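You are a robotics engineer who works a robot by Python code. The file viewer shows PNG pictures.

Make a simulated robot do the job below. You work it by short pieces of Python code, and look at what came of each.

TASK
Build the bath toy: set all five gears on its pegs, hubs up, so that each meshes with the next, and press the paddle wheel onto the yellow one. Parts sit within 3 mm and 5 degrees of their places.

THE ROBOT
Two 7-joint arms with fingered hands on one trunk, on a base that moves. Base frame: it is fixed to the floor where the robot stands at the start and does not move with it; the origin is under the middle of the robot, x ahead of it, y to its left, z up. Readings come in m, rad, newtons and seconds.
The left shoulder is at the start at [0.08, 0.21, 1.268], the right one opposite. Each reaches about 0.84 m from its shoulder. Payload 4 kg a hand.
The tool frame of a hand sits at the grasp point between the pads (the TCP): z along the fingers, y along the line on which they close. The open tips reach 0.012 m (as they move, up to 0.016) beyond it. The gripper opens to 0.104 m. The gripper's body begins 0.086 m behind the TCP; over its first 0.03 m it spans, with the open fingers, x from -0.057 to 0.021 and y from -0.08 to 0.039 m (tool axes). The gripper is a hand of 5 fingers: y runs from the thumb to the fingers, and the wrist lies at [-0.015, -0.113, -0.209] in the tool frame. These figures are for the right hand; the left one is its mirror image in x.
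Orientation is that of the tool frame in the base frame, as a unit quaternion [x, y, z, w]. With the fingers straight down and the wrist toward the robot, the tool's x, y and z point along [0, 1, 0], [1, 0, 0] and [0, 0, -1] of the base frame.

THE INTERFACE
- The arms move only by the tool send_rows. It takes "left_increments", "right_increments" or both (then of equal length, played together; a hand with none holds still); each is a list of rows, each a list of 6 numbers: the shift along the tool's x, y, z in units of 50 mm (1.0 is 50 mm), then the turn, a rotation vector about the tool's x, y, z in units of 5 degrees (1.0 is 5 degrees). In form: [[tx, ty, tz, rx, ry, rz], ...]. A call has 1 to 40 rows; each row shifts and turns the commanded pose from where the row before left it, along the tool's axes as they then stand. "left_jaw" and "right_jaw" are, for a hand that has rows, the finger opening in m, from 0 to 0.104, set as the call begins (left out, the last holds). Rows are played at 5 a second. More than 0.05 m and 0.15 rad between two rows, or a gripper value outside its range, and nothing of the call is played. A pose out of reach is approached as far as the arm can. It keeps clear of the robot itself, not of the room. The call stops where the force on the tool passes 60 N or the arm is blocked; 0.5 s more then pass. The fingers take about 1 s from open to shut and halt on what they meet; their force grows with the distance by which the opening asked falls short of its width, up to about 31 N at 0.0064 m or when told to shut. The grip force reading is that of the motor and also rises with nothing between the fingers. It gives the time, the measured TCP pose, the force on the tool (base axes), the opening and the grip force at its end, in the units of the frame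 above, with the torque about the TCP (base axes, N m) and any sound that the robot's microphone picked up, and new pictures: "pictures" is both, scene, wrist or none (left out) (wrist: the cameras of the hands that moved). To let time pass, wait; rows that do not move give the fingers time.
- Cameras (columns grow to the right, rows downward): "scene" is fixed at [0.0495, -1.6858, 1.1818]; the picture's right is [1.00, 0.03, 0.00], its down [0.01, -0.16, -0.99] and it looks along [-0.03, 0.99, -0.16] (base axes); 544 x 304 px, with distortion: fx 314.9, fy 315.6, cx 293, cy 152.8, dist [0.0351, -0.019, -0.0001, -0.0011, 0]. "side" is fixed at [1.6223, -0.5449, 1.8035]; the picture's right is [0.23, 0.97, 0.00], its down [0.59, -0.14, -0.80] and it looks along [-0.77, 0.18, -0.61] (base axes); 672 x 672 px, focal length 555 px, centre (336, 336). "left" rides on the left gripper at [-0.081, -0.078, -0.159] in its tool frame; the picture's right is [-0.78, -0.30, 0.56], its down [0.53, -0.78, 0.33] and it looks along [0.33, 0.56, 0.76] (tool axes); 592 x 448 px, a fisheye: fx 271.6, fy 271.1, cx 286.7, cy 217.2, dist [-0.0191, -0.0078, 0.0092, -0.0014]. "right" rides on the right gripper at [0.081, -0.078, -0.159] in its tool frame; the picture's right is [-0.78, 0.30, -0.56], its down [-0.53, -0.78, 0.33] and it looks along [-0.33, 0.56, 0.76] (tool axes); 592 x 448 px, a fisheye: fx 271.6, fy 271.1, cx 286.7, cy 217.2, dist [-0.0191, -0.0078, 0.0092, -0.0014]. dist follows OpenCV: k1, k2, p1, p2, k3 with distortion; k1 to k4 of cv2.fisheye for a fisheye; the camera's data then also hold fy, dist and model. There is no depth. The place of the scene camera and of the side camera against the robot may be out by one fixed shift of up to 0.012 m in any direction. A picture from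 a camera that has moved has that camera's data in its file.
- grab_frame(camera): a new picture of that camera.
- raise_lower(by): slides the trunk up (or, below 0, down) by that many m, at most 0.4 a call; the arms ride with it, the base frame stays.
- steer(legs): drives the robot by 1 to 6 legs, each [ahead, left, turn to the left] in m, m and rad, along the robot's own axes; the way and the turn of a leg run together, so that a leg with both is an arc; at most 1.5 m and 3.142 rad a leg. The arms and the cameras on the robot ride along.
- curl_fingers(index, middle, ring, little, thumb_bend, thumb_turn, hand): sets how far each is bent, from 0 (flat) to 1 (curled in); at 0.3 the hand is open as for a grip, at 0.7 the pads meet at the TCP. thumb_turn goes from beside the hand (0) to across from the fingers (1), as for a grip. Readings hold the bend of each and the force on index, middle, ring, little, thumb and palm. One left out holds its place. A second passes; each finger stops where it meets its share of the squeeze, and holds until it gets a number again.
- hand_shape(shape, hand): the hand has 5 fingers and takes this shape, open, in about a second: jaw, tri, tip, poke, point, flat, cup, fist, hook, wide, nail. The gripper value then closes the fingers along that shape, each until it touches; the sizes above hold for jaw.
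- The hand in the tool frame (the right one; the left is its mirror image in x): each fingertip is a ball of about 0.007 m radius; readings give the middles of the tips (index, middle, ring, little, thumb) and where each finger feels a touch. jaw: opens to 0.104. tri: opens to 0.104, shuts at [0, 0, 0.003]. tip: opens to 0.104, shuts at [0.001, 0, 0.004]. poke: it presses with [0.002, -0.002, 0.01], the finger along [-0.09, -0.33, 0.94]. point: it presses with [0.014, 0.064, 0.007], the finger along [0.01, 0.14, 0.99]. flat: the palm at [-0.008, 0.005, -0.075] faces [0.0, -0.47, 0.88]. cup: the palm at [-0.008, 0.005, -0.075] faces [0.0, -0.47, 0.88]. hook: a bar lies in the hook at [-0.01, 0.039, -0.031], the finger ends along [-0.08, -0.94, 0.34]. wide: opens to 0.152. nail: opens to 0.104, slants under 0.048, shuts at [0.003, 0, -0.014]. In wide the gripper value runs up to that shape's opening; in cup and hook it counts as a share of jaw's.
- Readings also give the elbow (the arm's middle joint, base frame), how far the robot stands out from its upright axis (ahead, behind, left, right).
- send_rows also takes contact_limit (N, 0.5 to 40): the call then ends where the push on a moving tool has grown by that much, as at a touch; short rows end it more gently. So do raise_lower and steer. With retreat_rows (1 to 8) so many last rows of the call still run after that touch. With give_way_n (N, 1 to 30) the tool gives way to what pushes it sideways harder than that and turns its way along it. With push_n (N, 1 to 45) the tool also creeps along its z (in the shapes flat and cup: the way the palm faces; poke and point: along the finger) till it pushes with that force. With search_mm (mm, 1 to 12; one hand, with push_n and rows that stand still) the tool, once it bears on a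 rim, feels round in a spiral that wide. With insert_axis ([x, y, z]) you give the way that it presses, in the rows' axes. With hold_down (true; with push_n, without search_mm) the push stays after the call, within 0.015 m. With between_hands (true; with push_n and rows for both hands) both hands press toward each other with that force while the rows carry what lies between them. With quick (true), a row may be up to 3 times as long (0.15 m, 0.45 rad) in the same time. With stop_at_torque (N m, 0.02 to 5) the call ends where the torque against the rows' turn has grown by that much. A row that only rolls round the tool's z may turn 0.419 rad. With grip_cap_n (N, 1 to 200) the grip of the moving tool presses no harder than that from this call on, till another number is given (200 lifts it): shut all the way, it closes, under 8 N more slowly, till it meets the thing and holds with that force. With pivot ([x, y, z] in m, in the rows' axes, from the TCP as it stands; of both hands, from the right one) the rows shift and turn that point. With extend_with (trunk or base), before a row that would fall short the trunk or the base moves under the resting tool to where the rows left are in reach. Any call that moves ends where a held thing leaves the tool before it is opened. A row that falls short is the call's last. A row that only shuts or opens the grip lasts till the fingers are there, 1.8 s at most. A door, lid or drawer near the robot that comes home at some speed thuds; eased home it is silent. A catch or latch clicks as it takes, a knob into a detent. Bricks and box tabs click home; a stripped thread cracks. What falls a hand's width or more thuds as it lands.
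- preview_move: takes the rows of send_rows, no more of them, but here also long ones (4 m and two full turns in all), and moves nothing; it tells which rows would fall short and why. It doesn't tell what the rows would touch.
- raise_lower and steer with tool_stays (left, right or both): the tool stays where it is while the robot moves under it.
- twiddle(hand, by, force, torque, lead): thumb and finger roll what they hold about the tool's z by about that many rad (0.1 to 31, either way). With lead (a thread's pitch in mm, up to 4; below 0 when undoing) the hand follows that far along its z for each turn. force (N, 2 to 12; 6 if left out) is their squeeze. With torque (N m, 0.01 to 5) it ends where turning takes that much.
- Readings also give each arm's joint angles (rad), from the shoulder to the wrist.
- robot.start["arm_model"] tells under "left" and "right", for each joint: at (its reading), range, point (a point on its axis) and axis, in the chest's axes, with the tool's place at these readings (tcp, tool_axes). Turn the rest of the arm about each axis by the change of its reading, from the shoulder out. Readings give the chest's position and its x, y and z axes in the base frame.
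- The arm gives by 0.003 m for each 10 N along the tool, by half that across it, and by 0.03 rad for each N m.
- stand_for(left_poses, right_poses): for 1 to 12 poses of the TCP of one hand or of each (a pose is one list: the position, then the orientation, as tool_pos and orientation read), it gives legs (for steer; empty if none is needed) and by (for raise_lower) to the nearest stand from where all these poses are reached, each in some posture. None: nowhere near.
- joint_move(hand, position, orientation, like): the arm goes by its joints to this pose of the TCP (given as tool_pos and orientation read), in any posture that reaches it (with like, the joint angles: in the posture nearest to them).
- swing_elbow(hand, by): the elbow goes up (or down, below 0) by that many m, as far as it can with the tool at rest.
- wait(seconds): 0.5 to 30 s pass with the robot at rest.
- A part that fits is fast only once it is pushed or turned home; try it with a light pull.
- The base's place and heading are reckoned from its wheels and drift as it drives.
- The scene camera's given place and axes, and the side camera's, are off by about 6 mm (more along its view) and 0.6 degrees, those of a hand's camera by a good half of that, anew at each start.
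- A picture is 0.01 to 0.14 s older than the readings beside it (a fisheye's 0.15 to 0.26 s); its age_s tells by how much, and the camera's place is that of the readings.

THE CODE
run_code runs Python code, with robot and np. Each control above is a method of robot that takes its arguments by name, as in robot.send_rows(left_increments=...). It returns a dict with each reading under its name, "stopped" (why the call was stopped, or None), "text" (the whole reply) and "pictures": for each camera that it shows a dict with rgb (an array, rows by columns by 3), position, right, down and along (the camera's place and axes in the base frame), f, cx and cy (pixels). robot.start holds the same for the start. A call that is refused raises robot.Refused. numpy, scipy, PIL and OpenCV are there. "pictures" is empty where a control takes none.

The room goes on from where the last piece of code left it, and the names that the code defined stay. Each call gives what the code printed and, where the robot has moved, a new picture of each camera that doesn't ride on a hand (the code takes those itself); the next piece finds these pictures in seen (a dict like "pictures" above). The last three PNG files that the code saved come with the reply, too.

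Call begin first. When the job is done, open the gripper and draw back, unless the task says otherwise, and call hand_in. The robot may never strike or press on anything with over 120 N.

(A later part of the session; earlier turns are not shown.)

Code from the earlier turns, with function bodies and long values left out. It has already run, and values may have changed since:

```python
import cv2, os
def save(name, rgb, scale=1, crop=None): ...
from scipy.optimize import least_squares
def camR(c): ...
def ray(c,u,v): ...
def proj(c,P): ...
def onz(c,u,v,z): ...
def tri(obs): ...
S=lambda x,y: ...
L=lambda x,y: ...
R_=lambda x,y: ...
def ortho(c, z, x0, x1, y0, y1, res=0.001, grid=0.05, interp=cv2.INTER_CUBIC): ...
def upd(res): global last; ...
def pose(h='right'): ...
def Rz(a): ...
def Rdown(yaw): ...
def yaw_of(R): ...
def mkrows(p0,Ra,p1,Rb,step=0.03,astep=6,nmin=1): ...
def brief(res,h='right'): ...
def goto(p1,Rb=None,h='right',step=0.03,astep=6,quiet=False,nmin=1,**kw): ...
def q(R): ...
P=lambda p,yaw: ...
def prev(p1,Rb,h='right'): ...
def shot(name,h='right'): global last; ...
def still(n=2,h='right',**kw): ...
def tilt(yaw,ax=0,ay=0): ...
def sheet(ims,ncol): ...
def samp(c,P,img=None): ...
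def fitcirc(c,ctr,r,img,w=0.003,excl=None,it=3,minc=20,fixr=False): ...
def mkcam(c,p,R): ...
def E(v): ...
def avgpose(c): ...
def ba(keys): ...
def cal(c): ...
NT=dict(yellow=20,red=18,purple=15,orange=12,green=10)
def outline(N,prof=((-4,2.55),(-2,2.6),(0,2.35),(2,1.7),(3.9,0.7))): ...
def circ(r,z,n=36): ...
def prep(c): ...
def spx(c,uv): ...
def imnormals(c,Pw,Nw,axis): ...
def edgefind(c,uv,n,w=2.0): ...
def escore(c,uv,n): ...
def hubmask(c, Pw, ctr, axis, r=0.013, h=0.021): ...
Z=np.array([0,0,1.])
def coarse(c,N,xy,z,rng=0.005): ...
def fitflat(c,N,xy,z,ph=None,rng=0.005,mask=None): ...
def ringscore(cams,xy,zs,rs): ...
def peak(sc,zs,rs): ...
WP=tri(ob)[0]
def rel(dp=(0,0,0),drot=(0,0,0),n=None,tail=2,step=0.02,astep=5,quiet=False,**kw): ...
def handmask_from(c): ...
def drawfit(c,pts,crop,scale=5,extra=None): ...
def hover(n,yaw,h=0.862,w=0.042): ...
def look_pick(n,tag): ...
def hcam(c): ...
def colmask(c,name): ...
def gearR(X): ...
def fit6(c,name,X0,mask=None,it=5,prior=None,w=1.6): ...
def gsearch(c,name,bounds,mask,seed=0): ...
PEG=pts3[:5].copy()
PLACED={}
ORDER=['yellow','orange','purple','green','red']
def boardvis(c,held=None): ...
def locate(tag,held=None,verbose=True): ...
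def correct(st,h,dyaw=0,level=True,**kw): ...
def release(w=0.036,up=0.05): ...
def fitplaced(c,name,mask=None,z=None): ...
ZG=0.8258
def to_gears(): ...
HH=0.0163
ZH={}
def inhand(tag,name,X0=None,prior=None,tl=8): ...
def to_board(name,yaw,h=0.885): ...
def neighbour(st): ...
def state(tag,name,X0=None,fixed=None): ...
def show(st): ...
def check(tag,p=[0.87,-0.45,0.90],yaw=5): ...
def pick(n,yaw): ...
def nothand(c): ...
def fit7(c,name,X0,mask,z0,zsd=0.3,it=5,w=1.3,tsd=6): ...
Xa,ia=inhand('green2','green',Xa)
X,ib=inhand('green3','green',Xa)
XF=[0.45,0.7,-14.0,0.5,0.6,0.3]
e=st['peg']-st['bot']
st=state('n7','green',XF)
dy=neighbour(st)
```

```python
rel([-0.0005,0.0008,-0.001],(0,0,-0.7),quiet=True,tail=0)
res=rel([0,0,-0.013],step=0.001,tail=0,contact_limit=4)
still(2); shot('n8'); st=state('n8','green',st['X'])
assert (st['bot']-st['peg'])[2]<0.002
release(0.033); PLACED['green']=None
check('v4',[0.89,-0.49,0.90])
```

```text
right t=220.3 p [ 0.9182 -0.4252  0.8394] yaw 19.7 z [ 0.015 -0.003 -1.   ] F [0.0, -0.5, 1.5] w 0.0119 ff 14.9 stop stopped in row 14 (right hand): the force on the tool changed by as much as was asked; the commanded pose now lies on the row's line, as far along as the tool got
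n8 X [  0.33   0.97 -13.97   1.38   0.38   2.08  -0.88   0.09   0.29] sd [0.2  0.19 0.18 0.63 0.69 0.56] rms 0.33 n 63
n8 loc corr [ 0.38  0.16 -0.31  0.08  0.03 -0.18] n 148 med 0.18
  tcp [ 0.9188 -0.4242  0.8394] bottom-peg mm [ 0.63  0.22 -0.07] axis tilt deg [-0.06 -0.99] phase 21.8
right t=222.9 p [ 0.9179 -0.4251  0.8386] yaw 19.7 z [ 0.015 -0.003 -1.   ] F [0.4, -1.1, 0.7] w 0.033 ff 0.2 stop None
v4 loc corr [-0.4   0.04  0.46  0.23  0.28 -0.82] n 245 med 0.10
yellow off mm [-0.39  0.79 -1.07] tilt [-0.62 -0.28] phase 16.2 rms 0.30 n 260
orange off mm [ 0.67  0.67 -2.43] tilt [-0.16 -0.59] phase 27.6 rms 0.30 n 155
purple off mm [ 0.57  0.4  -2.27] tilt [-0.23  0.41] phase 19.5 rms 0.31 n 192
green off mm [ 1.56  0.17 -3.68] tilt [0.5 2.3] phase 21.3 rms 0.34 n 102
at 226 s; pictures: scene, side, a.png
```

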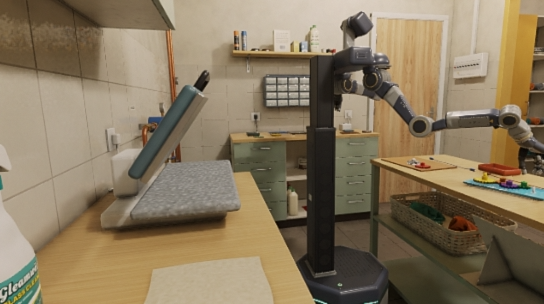

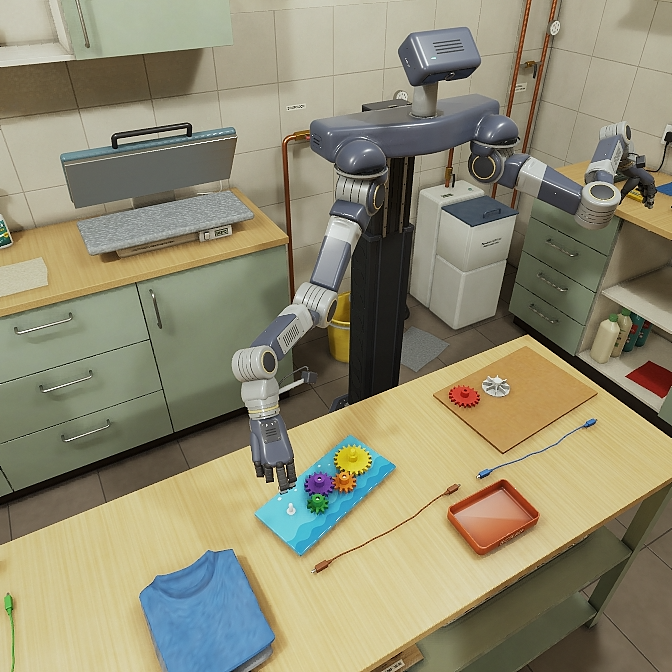

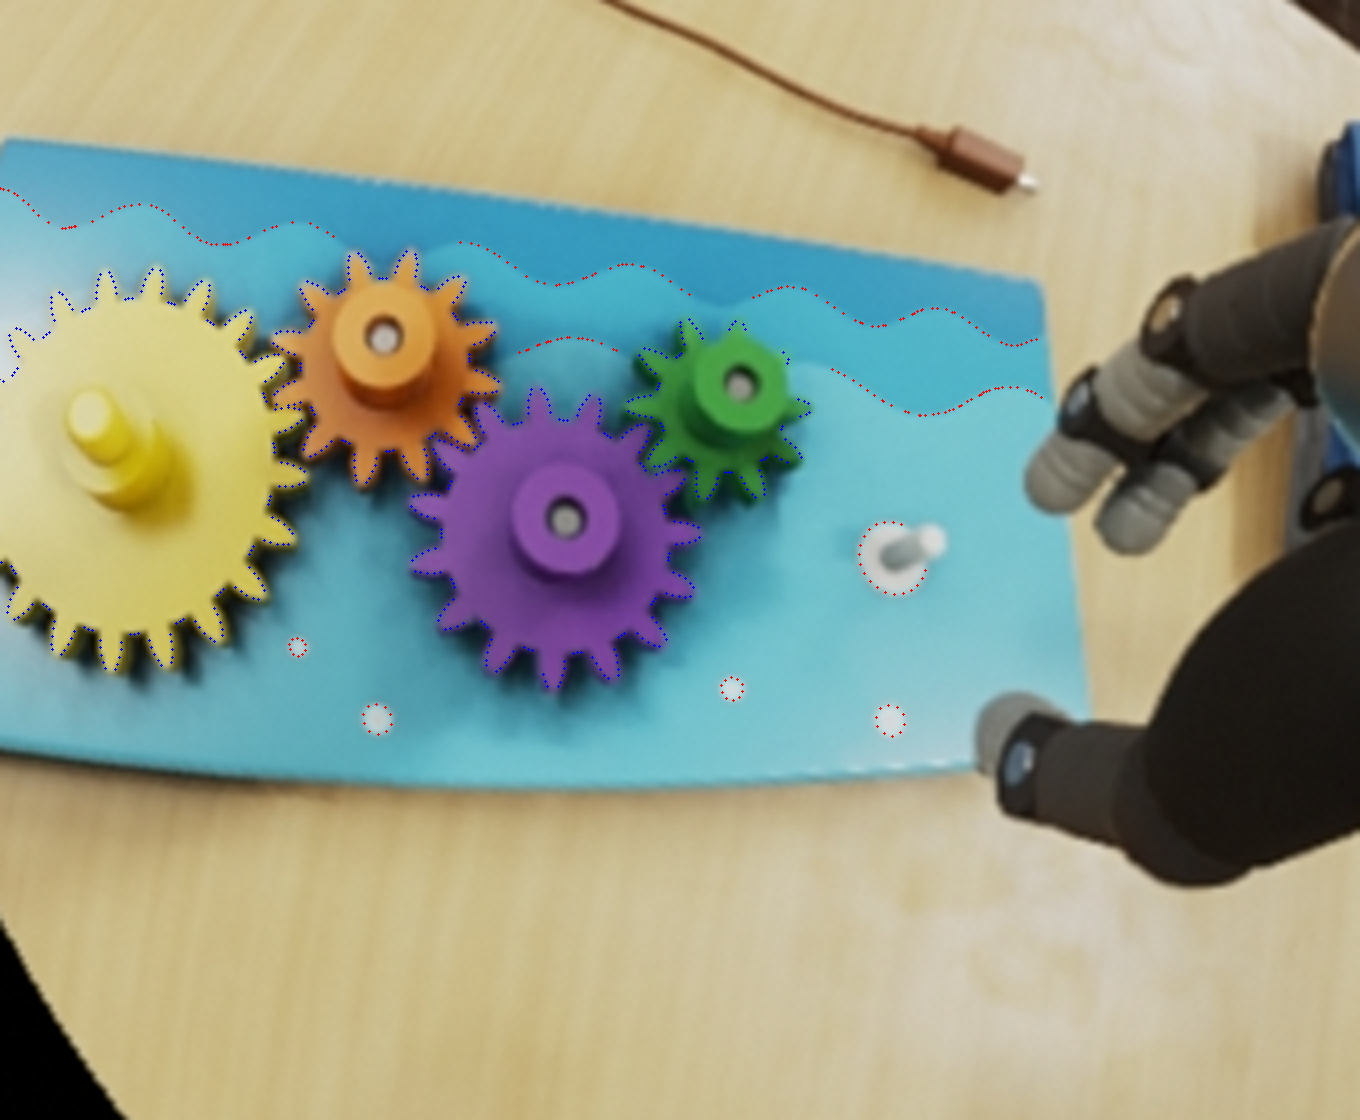

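```python
to_gears(); Xa,X=pick('red',25)
os.replace('a.png','b.png')
to_board('red',-5); shot('r4'); st=state('r4','red'); dy=neighbour(st); show(st)
```

```text
red fit [0.6792 0.0124 0.8198] [-0.358  0.985  0.385  0.821] offset mm [ -0.0773  -0.7533 -34.607 ] tool z [-0.0092 -0.0033 -1.    ] yaw 25.096383546487562
red fit [0.6801 0.0125 0.8198] [-0.282  0.987  0.385  0.662] offset mm [ -0.0183   0.9501 -17.6209] tool z [-0.009  -0.0032 -1.    ] yaw 25.132233851745674
right t=236.0 p [0.6765 0.0105 0.8333] yaw 25.0 z [-0.007 -0.003 -1.   ] F [-1.0, 0.2, -0.1] w 0.0361 ff 0.1 stop None
right t=238.8 p [0.6766 0.0106 0.8335] yaw 25.0 z [-0.007 -0.003 -1.   ] F [0.5, 0.0, 0.1] w 0.0136 ff 14.8 stop None
[[0.0087, 0.0097, 0.0045], [-0.009, 0.0123, 0.0038], [-0.0247, -0.0051, -0.0654], [-0.0367, -0.0051, -0.0714], [0.0005, -0.0154, 0.0022]] [7.1, 7.7, 0.0, 0.1, 13.6, 0.0]
{'orange': np.float64(-14.130559760241134), 'purple': np.float64(-14.317537795828228), 'green': -14.0, 'red': np.float64(-13.752182054826534)}
right t=240.3 p [0.6777 0.0109 0.8692] yaw 25.0 z [-0.007 -0.003 -1.   ] F [-0.5, -0.3, 0.3] w 0.0136 ff 14.8 stop None
[[0.0087, 0.0097, 0.0045], [-0.0094, 0.0126, 0.004], [-0.0247, -0.0051, -0.0654], [-0.0367, -0.0051, -0.0714], [0.0005, -0.0154, 0.0022]] [7.2, 7.6, 0.0, 0.0, 13.5, 0.0]
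red2 X [ -1.07  -0.32 -13.67   0.21   0.88  14.96  -0.85   0.09   0.28] sd [0.1  0.1  0.19 0.18 0.2  0.1 ] rms 0.27 n 169
red3 X [ -1.18  -0.14 -13.74   0.97   1.62  15.06  -0.88   0.06   0.24] sd [0.09 0.1  0.17 0.19 0.18 0.1 ] rms 0.27 n 159
r4 X [ -2.67   1.55 -13.73   1.68  -6.79  -2.52  -0.9    0.5    0.25] sd [0.09 0.12 0.18 0.4  0.32 0.13] rms 0.61 n 123
r4 loc corr [ 0.9   0.48 -0.01  0.06 -0.26  0.11] n 167 med 0.11
  tcp [ 0.9192 -0.4776  0.8881] bottom-peg mm [ 0.55  3.89 48.94] axis tilt deg [-7.07 -1.13] phase 12.2
green off mm [ 0.92 -0.44 -4.07] tilt [-1.11  1.87] phase 20.9 rms 0.33 n 108
  mesh: turn by 4.4 deg
at 248 s; pictures: scene, side, b.png, a.png
```

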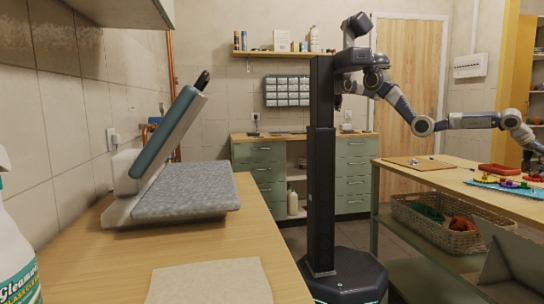

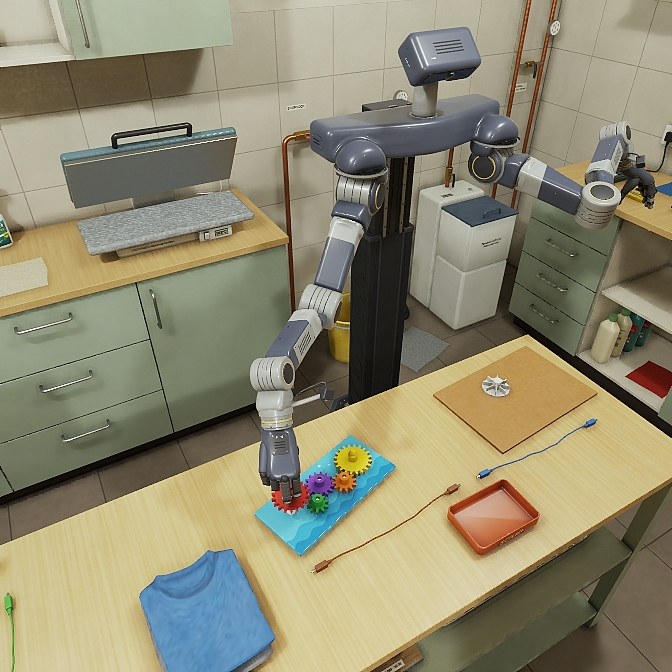

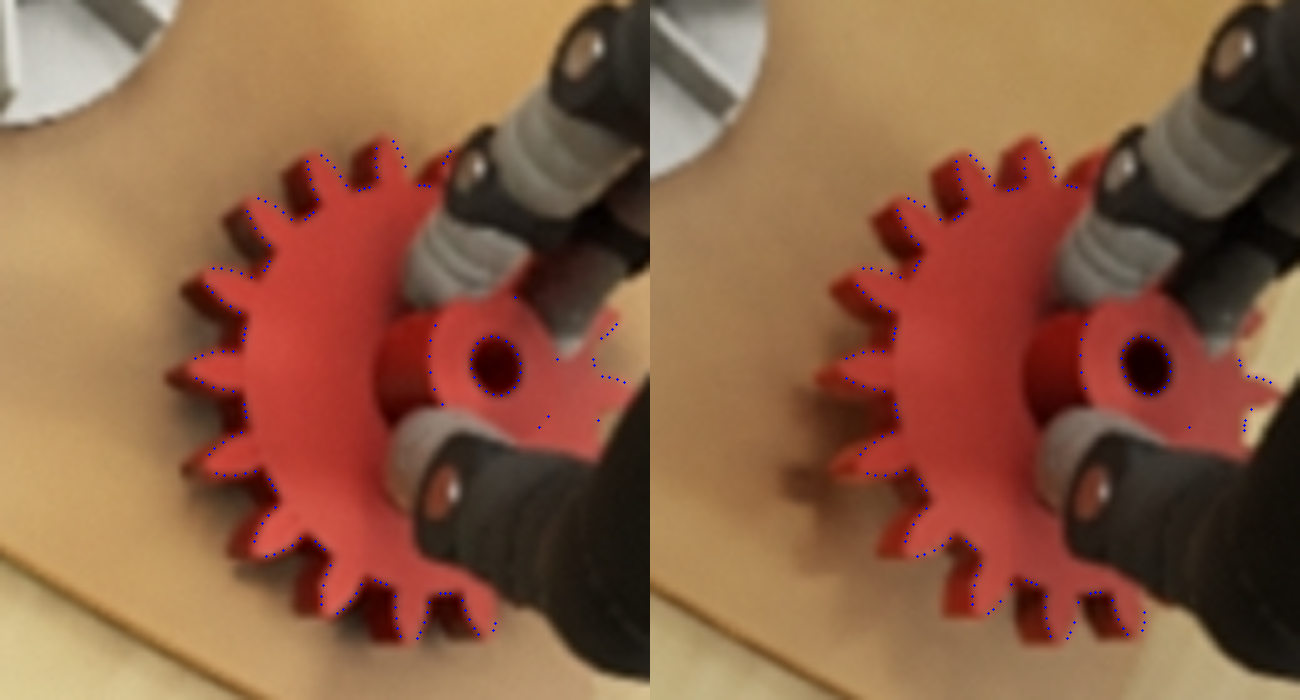

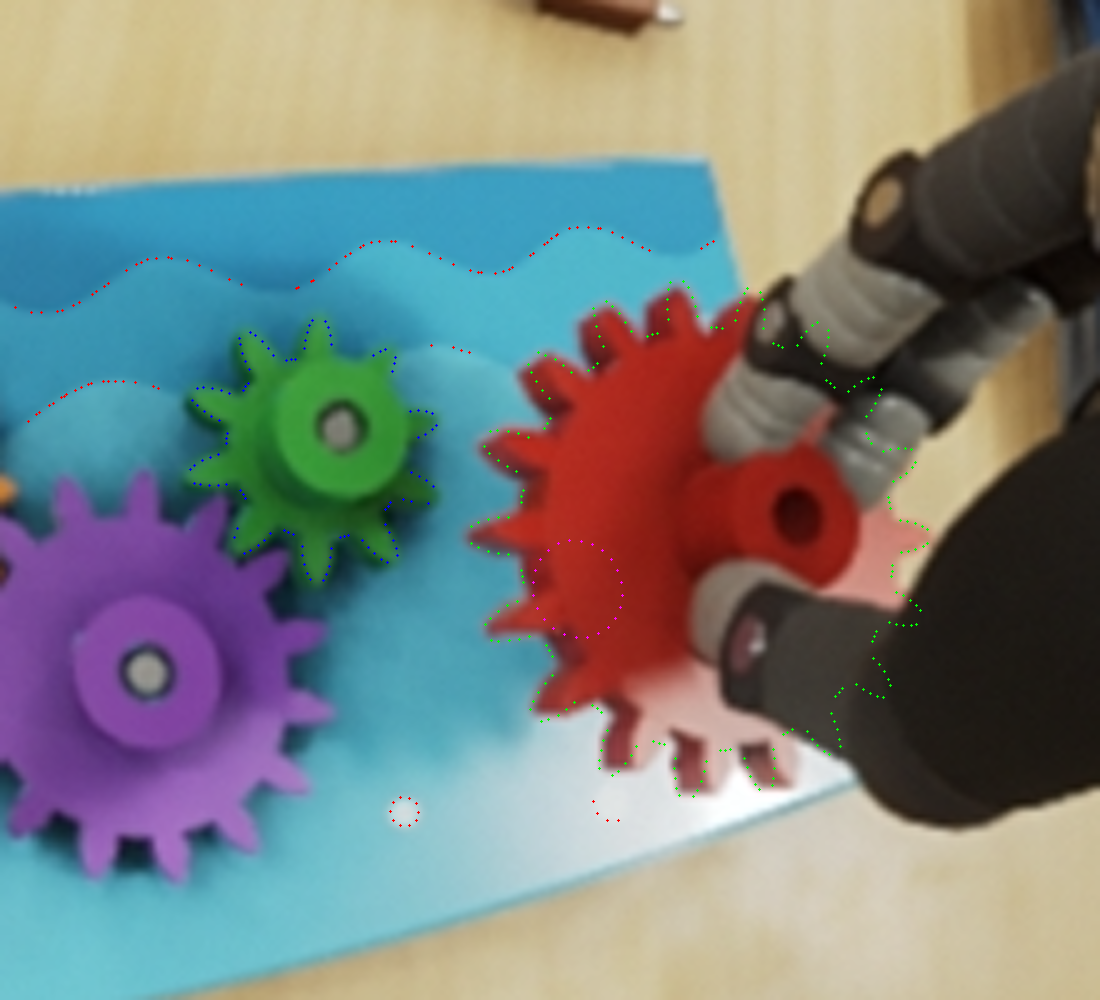

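```python
st=state('r4','red',X); dy=neighbour(st)
assert abs(st['X'][4]-X[4])<3 and abs(st['X'][3]-X[3])<3
correct(st,0.031,dy); shot('r5'); st=state('r5','red',st['X']); dy=neighbour(st)
e=st['peg']-st['bot']
rel([e[0]*.7,e[1]*.7,e[2]+0.0255],(0,0,dy),quiet=True,tail=3); shot('r6'); st=state('r6','red',st['X']); dy=neighbour(st); show(st)
```

```text
r4 X [ -1.12  -0.26 -13.64   1.08   1.07  17.22  -0.84   0.09   0.11] sd [0.1  0.13 0.21 0.3  0.2  0.12] rms 0.39 n 164
r4 loc corr [ 0.9   0.48 -0.03  0.07 -0.24  0.06] n 173 med 0.11
  tcp [ 0.9192 -0.4776  0.8881] bottom-peg mm [ 0.76  1.97 48.96] axis tilt deg [ 0.8  -1.24] phase 12.1
green off mm [ 0.9  -0.42 -4.07] tilt [-0.97  1.89] phase 20.9 rms 0.34 n 110
  mesh: turn by 4.5 deg
right t=249.3 p [ 0.9174 -0.4793  0.8684] yaw -0.6 z [ 0.021 -0.019 -1.   ] F [-0.5, 0.3, -0.4] w 0.0125 ff 10.3 stop None
r5 X [ -1.42  -0.19 -13.74  -1.4   -0.26  16.05  -0.9    0.12   0.15] sd [0.09 0.11 0.17 0.29 0.22 0.12] rms 0.30 n 159
r5 loc corr [-0.1   0.72  0.4   0.4   0.22 -0.22] n 165 med 0.10
  tcp [ 0.9175 -0.4787  0.8695] bottom-peg mm [-0.71  0.09 30.24] axis tilt deg [-1.44  2.44] phase 15.4
green off mm [ 1.87 -0.54 -4.81] tilt [-0.73  1.16] phase 20.9 rms 0.40 n 104
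  mesh: turn by 1.2 deg
r6 X [ -1.42  -0.1  -13.74  -1.2   -0.17  16.28  -0.89   0.1    0.17] sd [0.09 0.11 0.17 0.28 0.22 0.12] rms 0.30 n 159
r6 loc corr [ 0.19  0.02  0.32  0.32  0.17 -0.19] n 165 med 0.10
  tcp [ 0.9181 -0.4792  0.8653] bottom-peg mm [-0.09 -0.37 26.12] axis tilt deg [-1.28  2.36] phase 16.6
green off mm [ 1.23 -0.21 -3.1 ] tilt [-0.94  1.47] phase 21.0 rms 0.37 n 102
  mesh: turn by -0.1 deg
at 250 s; pictures: scene, side, a.png
```

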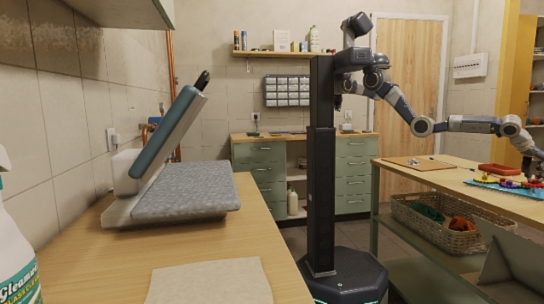

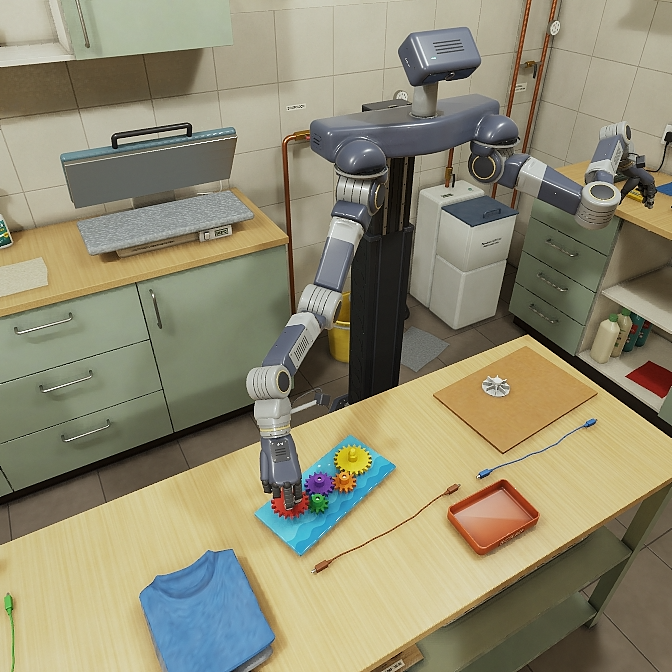

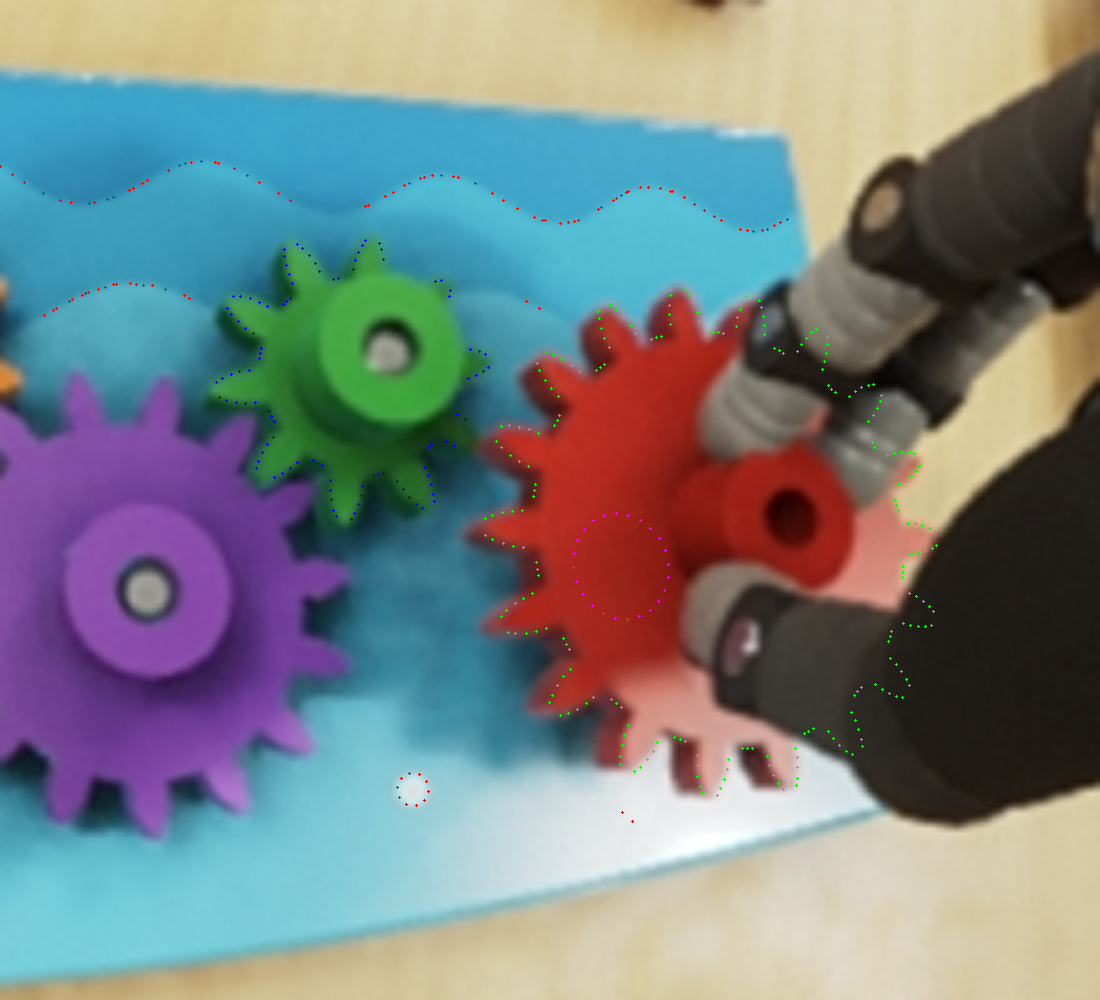

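```python
correct(st,0.026,dy); shot('r7'); st=state('r7','red',st['X']); dy=neighbour(st)
e=st['peg']-st['bot']
assert np.linalg.norm(e[:2])<0.0015 and np.degrees(np.linalg.norm(st['ax'][:2]))<2
rel([e[0]*.7-0.0002,e[1]*.7,-0.0005],quiet=True,tail=0)
res=rel([0,0,e[2]+0.0115],step=0.001,tail=2,contact_limit=3)
shot('r8'); st=state('r8','red',st['X']); dy=neighbour(st); show(st)
```

```text
right t=251.1 p [ 0.9181 -0.4804  0.8656] yaw 0.5 z [-0.003  0.028 -1.   ] F [0.4, -0.3, -0.1] w 0.0124 ff 10.2 stop None
r7 X [ -1.4   -0.04 -13.73  -1.05   0.08  16.28  -0.9    0.07   0.18] sd [0.09 0.11 0.17 0.29 0.21 0.12] rms 0.34 n 160
r7 loc corr [ 0.13  0.73 -1.02 -0.21 -0.07 -0.96] n 168 med 0.10
  tcp [ 0.9187 -0.4796  0.8648] bottom-peg mm [ 0.03  0.27 25.62] axis tilt deg [ 0.22 -0.46] phase 16.7
green off mm [ 1.29 -0.22 -3.78] tilt [0.66 1.93] phase 21.3 rms 0.38 n 98
  mesh: turn by -0.3 deg
right t=255.0 p [ 0.9156 -0.4805  0.8514] yaw 0.5 z [-0.003  0.023 -1.   ] F [0.0, 0.3, -0.8] w 0.0128 ff 13.6 stop None
r8 X [ -0.8   -0.03 -13.75  -0.33   2.    19.53  -0.89   0.01   0.24] sd [0.09 0.11 0.17 0.27 0.22 0.13] rms 0.41 n 162
r8 loc corr [ 0.94  0.18  0.15  0.19  0.03 -1.12] n 164 med 0.10
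  tcp [ 0.918  -0.4798  0.8513] bottom-peg mm [-0.42  0.18 12.11] axis tilt deg [ 2.09 -1.06] phase 19.9
green off mm [ 1.05 -0.07 -2.95] tilt [0.06 1.72] phase 21.2 rms 0.38 n 84
  mesh: turn by -3.5 deg
at 255 s; pictures: scene, side, a.png
```

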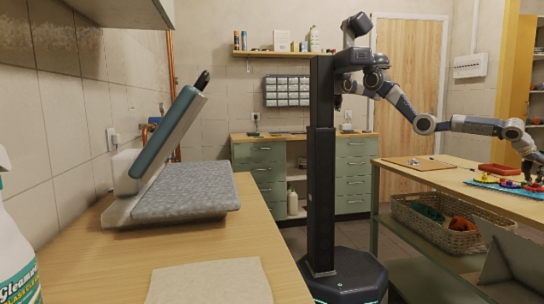

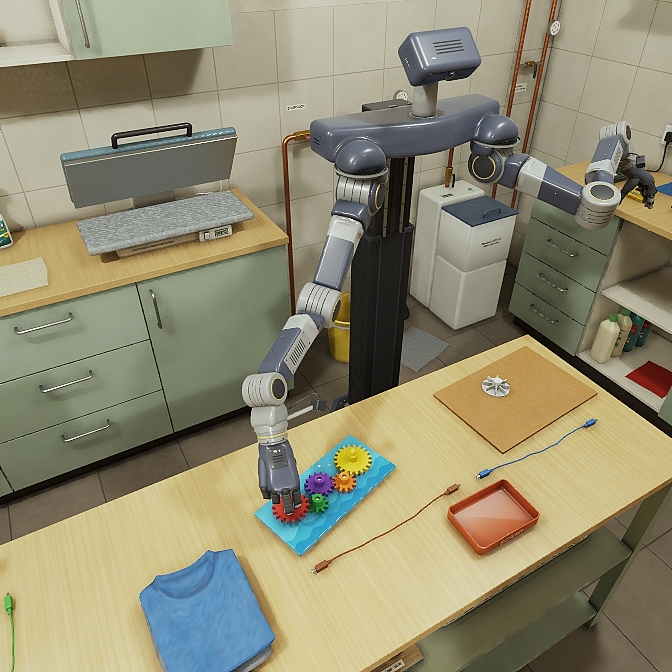

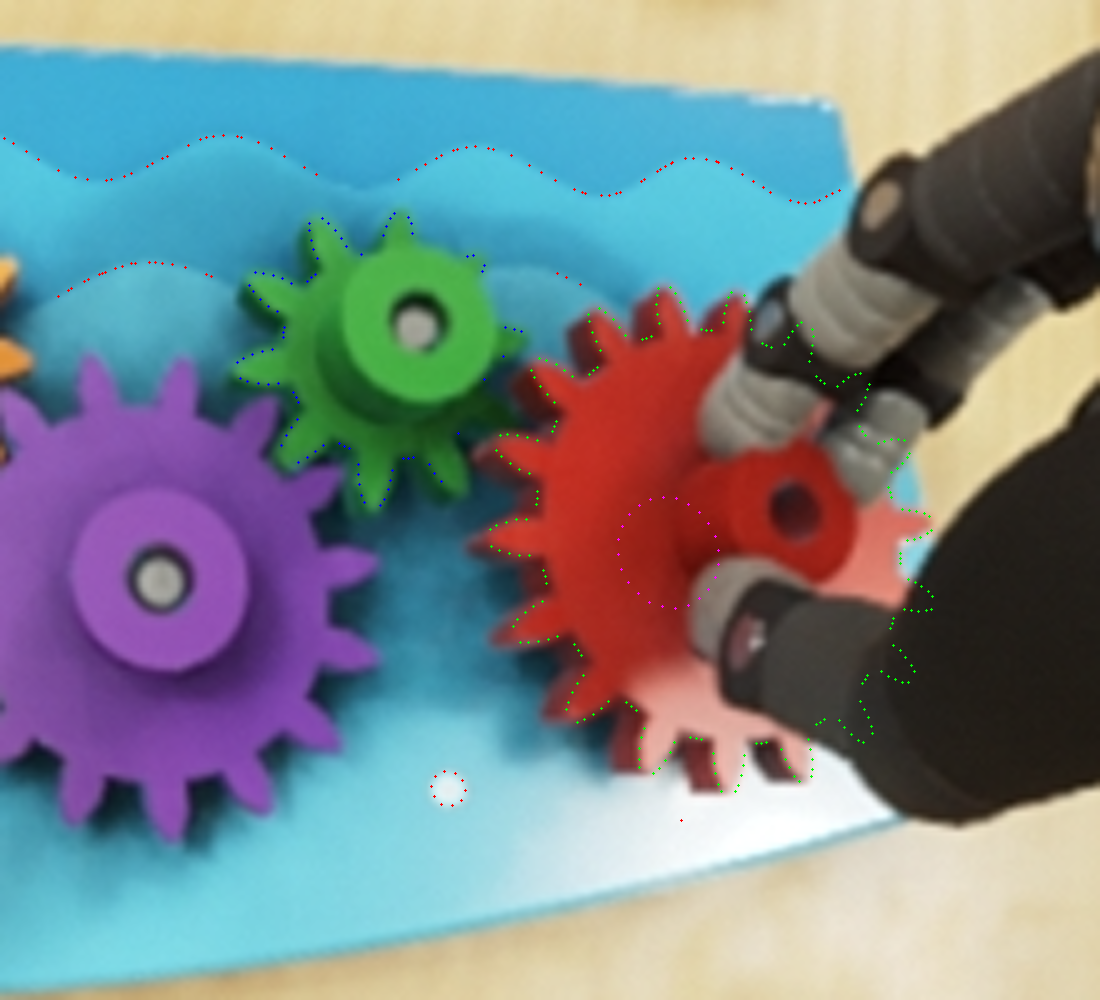

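```python
rel([0,0.0002,-0.001],(0,0,-3.3),quiet=True,tail=3,n=2)
shot('r9'); st=state('r9','red',st['X']); dy=neighbour(st)
assert abs(dy)<2
rel([0,0,-0.0005],(0,0,dy),quiet=True,tail=0)
res=rel([0,0,-0.014],step=0.001,tail=0,contact_limit=4)
still(2); shot('r10'); st=state('r10','red',st['X']); dy=neighbour(st); show(st)
```

```text
r9 X [ -1.23   0.12 -13.73  -0.63   2.13  17.43  -0.89   0.03   0.24] sd [0.09 0.11 0.17 0.31 0.22 0.13] rms 0.37 n 157
r9 loc corr [-0.11 -0.06  0.36  0.29  0.22 -0.37] n 161 med 0.10
  tcp [ 0.9183 -0.4793  0.8497] bottom-peg mm [-0.48  0.91 10.53] axis tilt deg [ 2.27 -1.  ] phase 14.6
green off mm [ 1.21 -0.27 -3.57] tilt [-0.59  1.56] phase 20.9 rms 0.38 n 83
  mesh: turn by 2.0 deg
right t=260.2 p [ 0.918  -0.4783  0.8405] yaw -0.8 z [-0.001  0.027 -1.   ] F [0.8, 0.7, 0.7] w 0.0124 ff 15.2 stop stopped in row 15 (right hand): the force on the tool changed by as much as was asked; the commanded pose now lies on the row's line, as far along as the tool got
r10 X [ -0.62  -0.51 -13.75  -0.81   1.1   20.36  -0.87   0.13   0.24] sd [0.09 0.11 0.17 0.29 0.21 0.12] rms 0.33 n 151
r10 loc corr [ 0.02 -0.48  0.38  0.29  0.2  -0.59] n 156 med 0.14
  tcp [ 0.9179 -0.4792  0.8406] bottom-peg mm [-0.15  0.34  1.42] axis tilt deg [ 1.27 -0.74] phase 19.6
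green off mm [ 1.5  -0.2  -3.71] tilt [-0.69  1.62] phase 20.8 rms 0.41 n 78
  mesh: turn by -2.9 deg
at 261 s; pictures: scene, side, a.png
```

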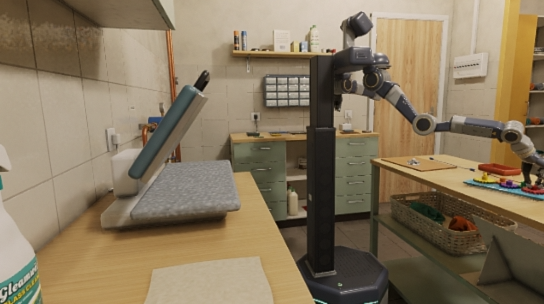

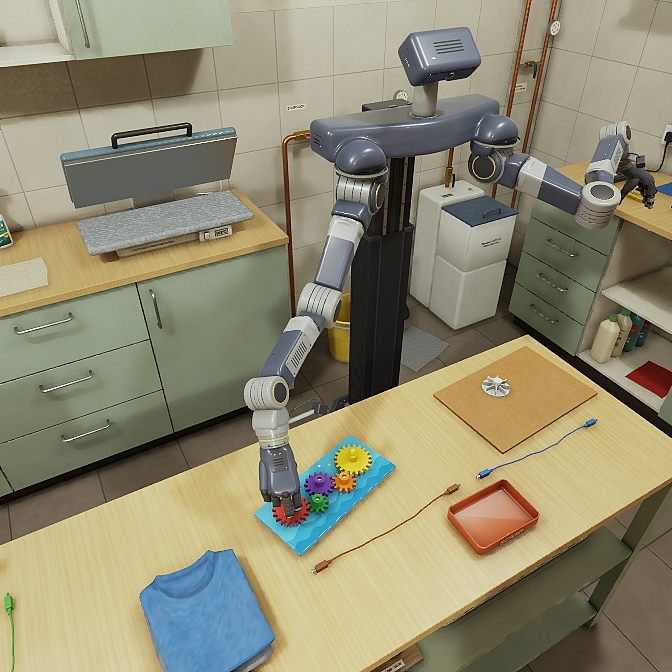

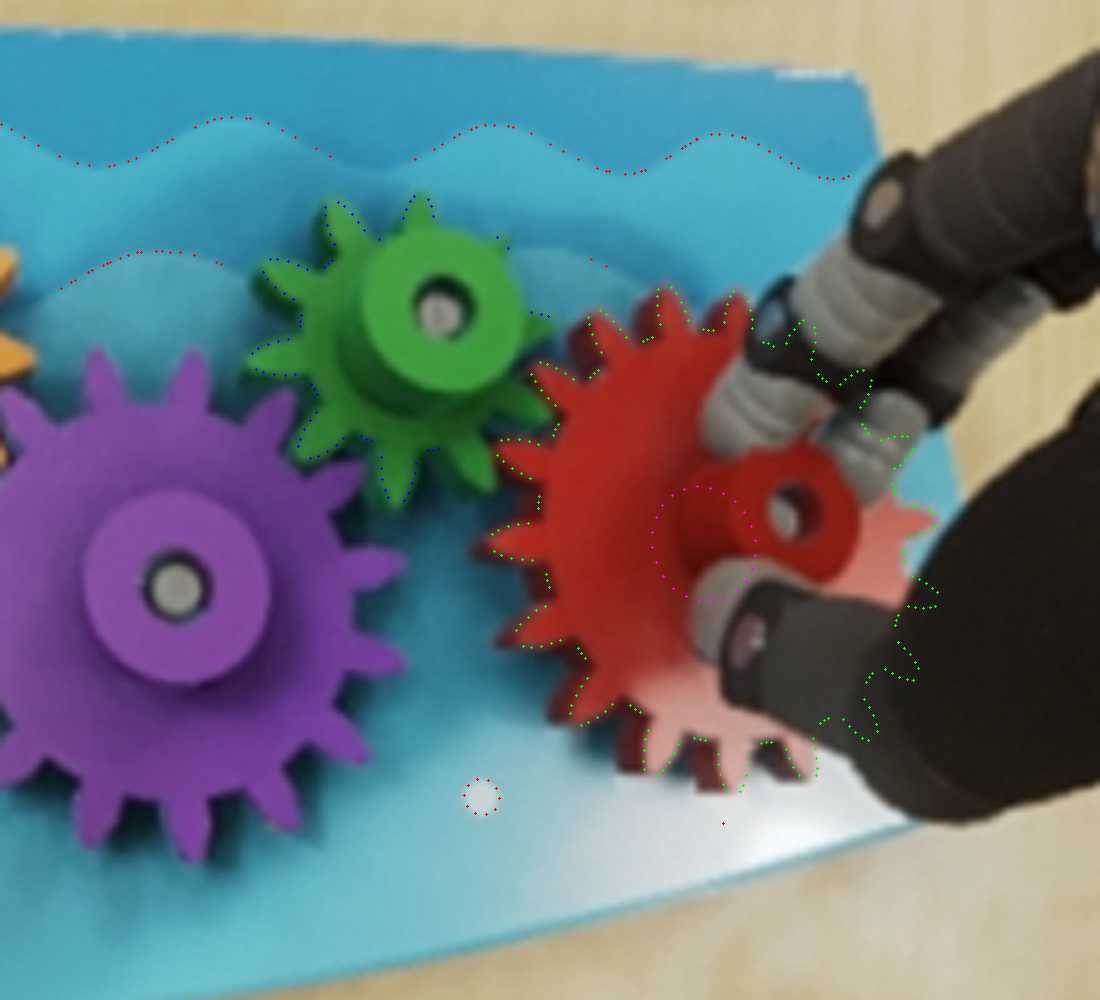

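```python
release(0.034); PLACED['red']=None
check('v5',[0.90,-0.53,0.90],0)
goto([0.87,-0.52,0.895],Rdown(-40),quiet=True); still(3); shot('v6')
goto([0.90,-0.50,0.90],Rdown(30),quiet=True); still(3); shot('v7')
def borepos(tags):
    cams=[locate(t)[1] for t in tags]
    for i,n in enumerate(ORDER):
        if n=='yellow': continue
        zs=np.arange(0.836,0.850,0.00025); rs=np.arange(0.0038,0.0048,0.0002)
        a=peak(ringscore(cams,[PEG[i]]*len(cams),zs,rs),zs,rs); rs=np.arange(0.0105,0.0118,0.0002)
        print(n,'bore',a,'hub',peak(ringscore(cams,[PEG[i]]*len(cams),zs,rs),zs,rs))
    return cams
cams=borepos(['v5','v6','v7'])
save('b.png',np.hstack([ortho(c,ZG,0.76,0.98,-0.54,-0.26,0.0005,0) for c in cams]))
```

```text
right t=262.8 p [ 0.9173 -0.4814  0.8413] yaw -0.8 z [-0.004  0.027 -1.   ] F [0.2, -1.2, 0.0] w 0.0348 ff 0.1 stop None
v5 loc corr [ 0.32  0.39  0.96  0.66 -0.01 -0.67] n 175 med 0.10
yellow off mm [-0.39  1.56 -1.64] tilt [-0.02 -0.29] phase 16.0 rms 0.35 n 180
orange off mm [ 0.41  1.11 -2.25] tilt [-0.19 -0.31] phase 27.7 rms 0.30 n 148
purple off mm [ 0.42  0.9  -2.97] tilt [ 0.08 -0.19] phase 19.4 rms 0.29 n 195
green off mm [ 2.03  1.   -5.43] tilt [-1.53  1.34] phase 20.6 rms 0.30 n 111
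red off mm [ 0.53 -0.23 -0.46] tilt [0.55 1.75] phase 19.2 rms 0.37 n 229
v5 loc corr [ 0.32  0.39  0.96  0.66 -0.01 -0.67] n 175 med 0.10
v6 loc corr [-0.44  0.52 -0.15  0.07  0.12  0.44] n 161 med 0.10
v7 loc corr [ 1.23  0.43  0.73  0.4  -0.21 -0.72] n 161 med 0.10
orange bore (np.float64(0.842), np.float64(0.0044), np.float64(9.64)) hub (np.float64(0.8425), np.float64(0.0111), np.float64(6.91))
purple bore (np.float64(0.8422), np.float64(0.0044), np.float64(8.25)) hub (np.float64(0.8425), np.float64(0.0111), np.float64(6.55))
green bore (np.float64(0.8437), np.float64(0.0038), np.float64(8.25)) hub (np.float64(0.8422), np.float64(0.0113), np.float64(6.49))
red bore (np.float64(0.8432), np.float64(0.0042), np.float64(8.63)) hub (np.float64(0.8427), np.float64(0.0109), np.float64(4.93))
at 273 s; pictures: scene, side, a.png, b.png
```

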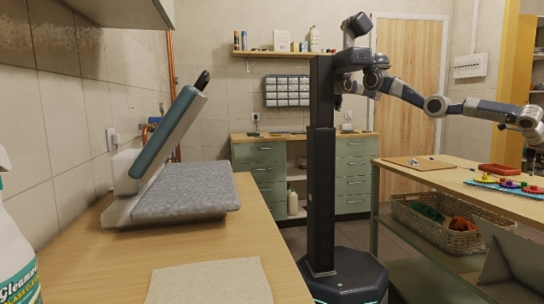

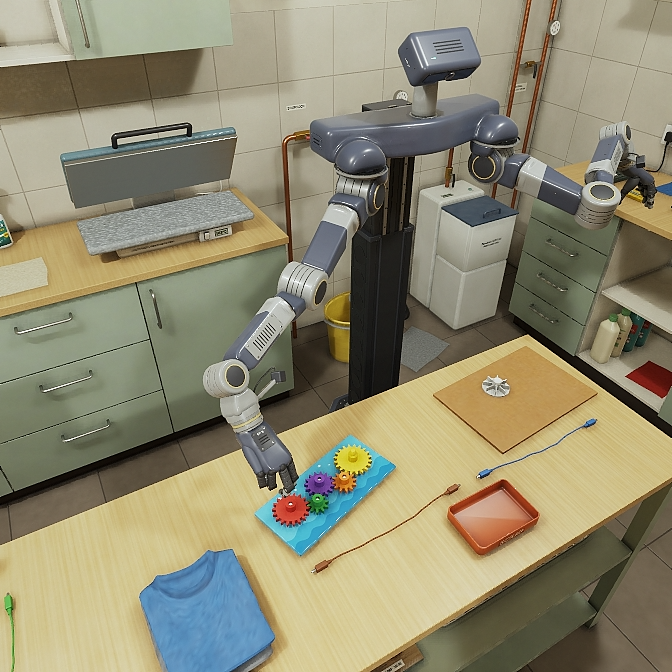

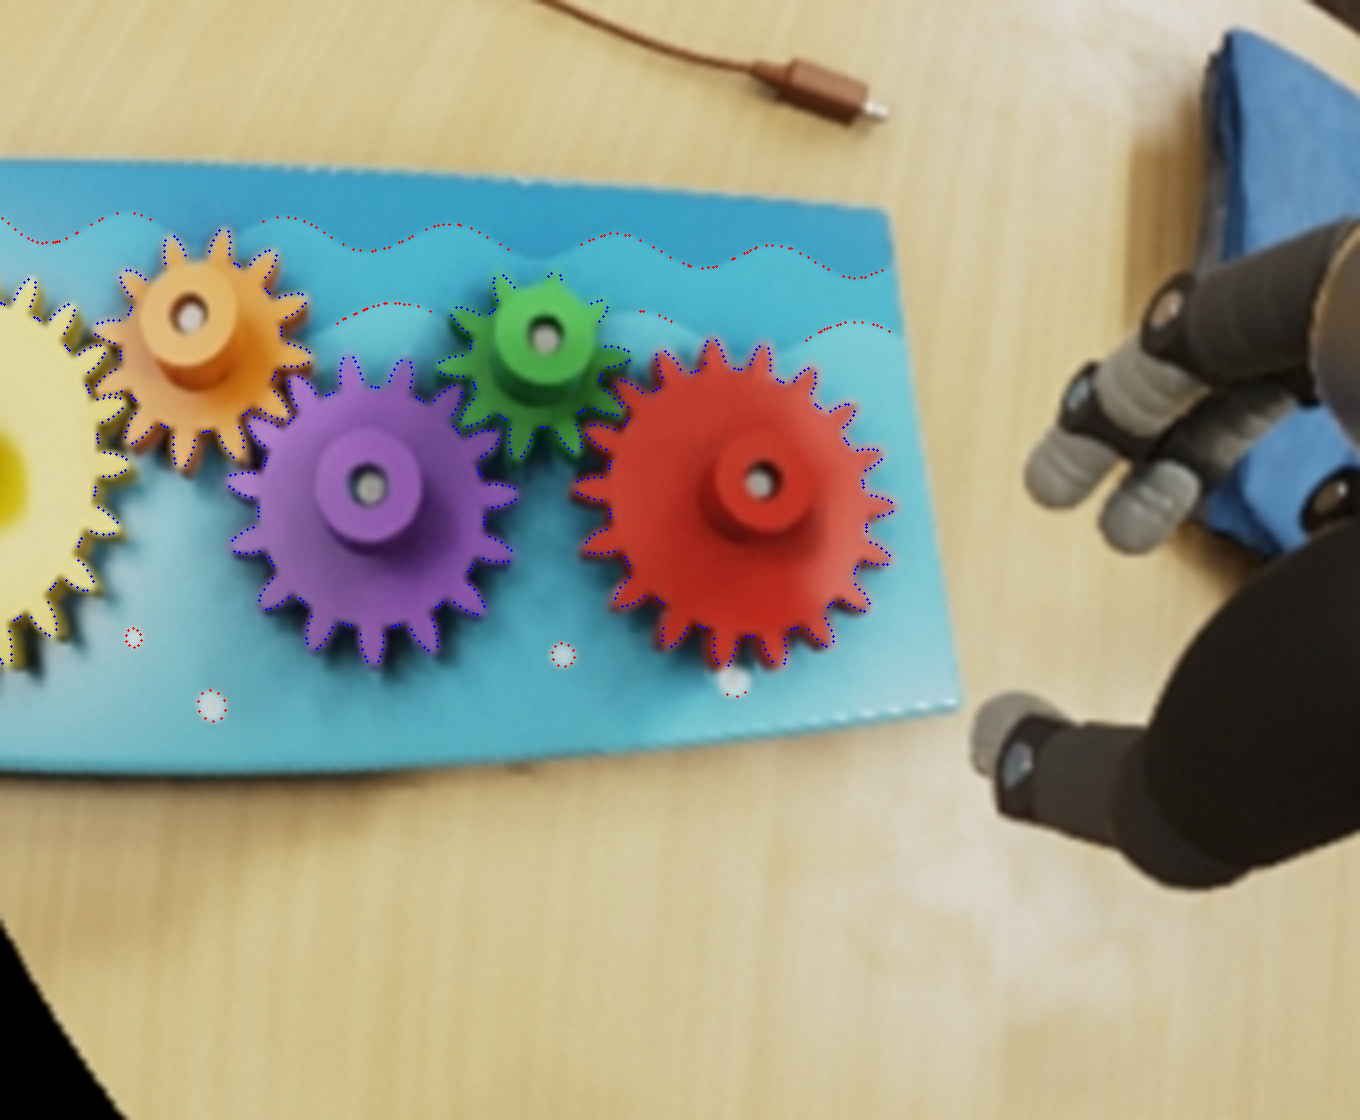

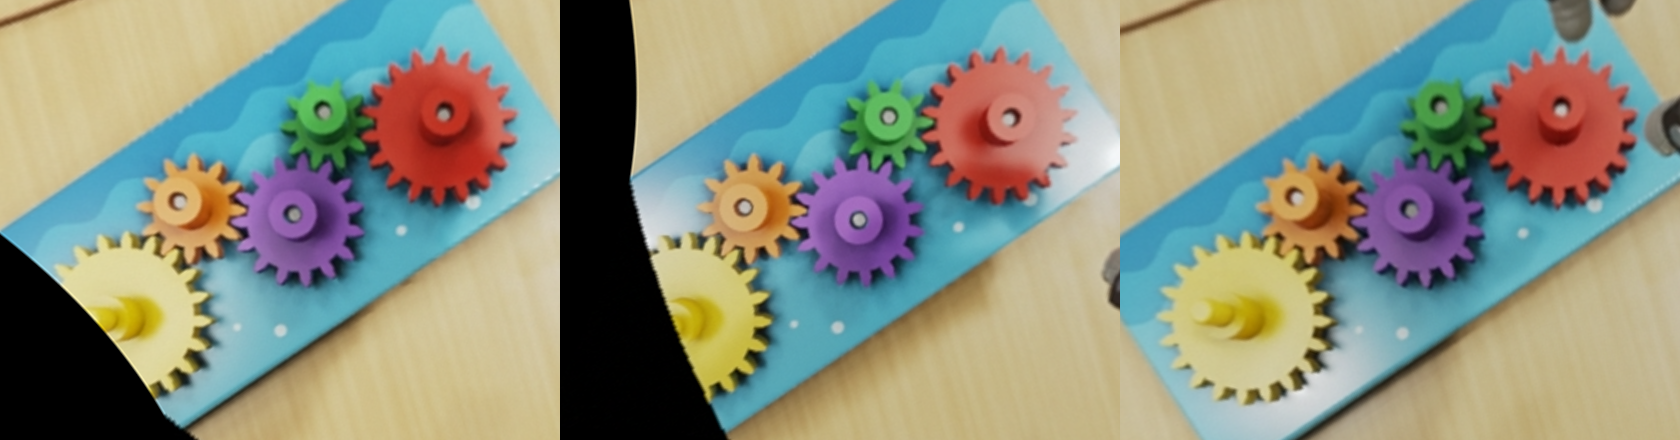

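```python
wk=['g0','g1','g2','g5','g6','h_tri']
cams=[cal(k) for k in wk]; xy=[]
for c in cams:
    f=fitcirc(c,WP,0.035,c['rgb'][...,2].astype(np.float32),0.003,it=3); xy.append(f[0]); print(f)
def paddles(z,ph,t=0.0012):
    Pp=[];Nn=[]
    for i in range(8):
        a=np.radians(ph+45*i); e=np.array([np.cos(a),np.sin(a),0]); tt=np.cross(Z,e)
        for r_ in np.arange(0.016,0.033,0.003):
            for sg in (1,-1): Pp.append(e*r_+sg*t*tt+[0,0,z]); Nn.append(sg*tt)
    return np.array(Pp),np.array(Nn)
zs=np.arange(0.820,0.836,0.0005); phs=np.arange(0,45,1.0); sc=np.zeros((len(zs),len(phs)))
for c,p in zip(cams,xy):
    for i,z in enumerate(zs):
        for j,ph in enumerate(phs):
            Pp,Nn=paddles(z,ph); Pp=Pp+[p[0],p[1],0]
            mid=Pp-Nn*0.0012; out=Pp+Nn*0.0012
            sc[i,j]+=np.mean(spx(c,proj(c,mid))[:,1]-spx(c,proj(c,out))[:,1])
print('paddle top',peak(sc,zs,phs))
zp,php,_=peak(sc,zs,phs)
ims=[]
for c,p in zip(cams,xy):
    u=proj(c,p+[0,0,0.01])[0].astype(int); b=np.array([p[0],p[1],0])
    ims.append(drawfit(c,[((255,0,0),circ(0.035,WP[2],60)[0]+b),((0,0,255),paddles(zp,php)[0]+b),((0,160,0),circ(0.012,0.837,30)[0]+b)],(max(u[0]-50,0),u[1]-50,max(u[0]-50,0)+100,u[1]+50),6))
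save('a.png',sheet([cv2.resize(i,(600,600)) for i in ims],3))
```

```text
(array([0.6634, 0.1077, 0.8141]), np.float64(0.03492847674620129), np.float64(0.15806246409052546))
(array([0.6646, 0.1082, 0.8141]), np.float64(0.03494897248290541), np.float64(0.1346538244493915))
(array([0.6647, 0.1074, 0.8141]), np.float64(0.0351039569241732), np.float64(0.15836435598128637))
(array([0.6645, 0.1083, 0.8141]), np.float64(0.03516995921201245), np.float64(0.28761402338757164))
(array([0.6635, 0.1074, 0.8141]), np.float64(0.035005486385020594), np.float64(0.21417917942086828))
(array([0.6643, 0.1081, 0.8141]), np.float64(0.03516953250733595), np.float64(0.2986167710010243))
paddle top (np.float64(0.827), np.float64(16.0), np.float64(279.1))
at 273 s; pictures: a.png
```

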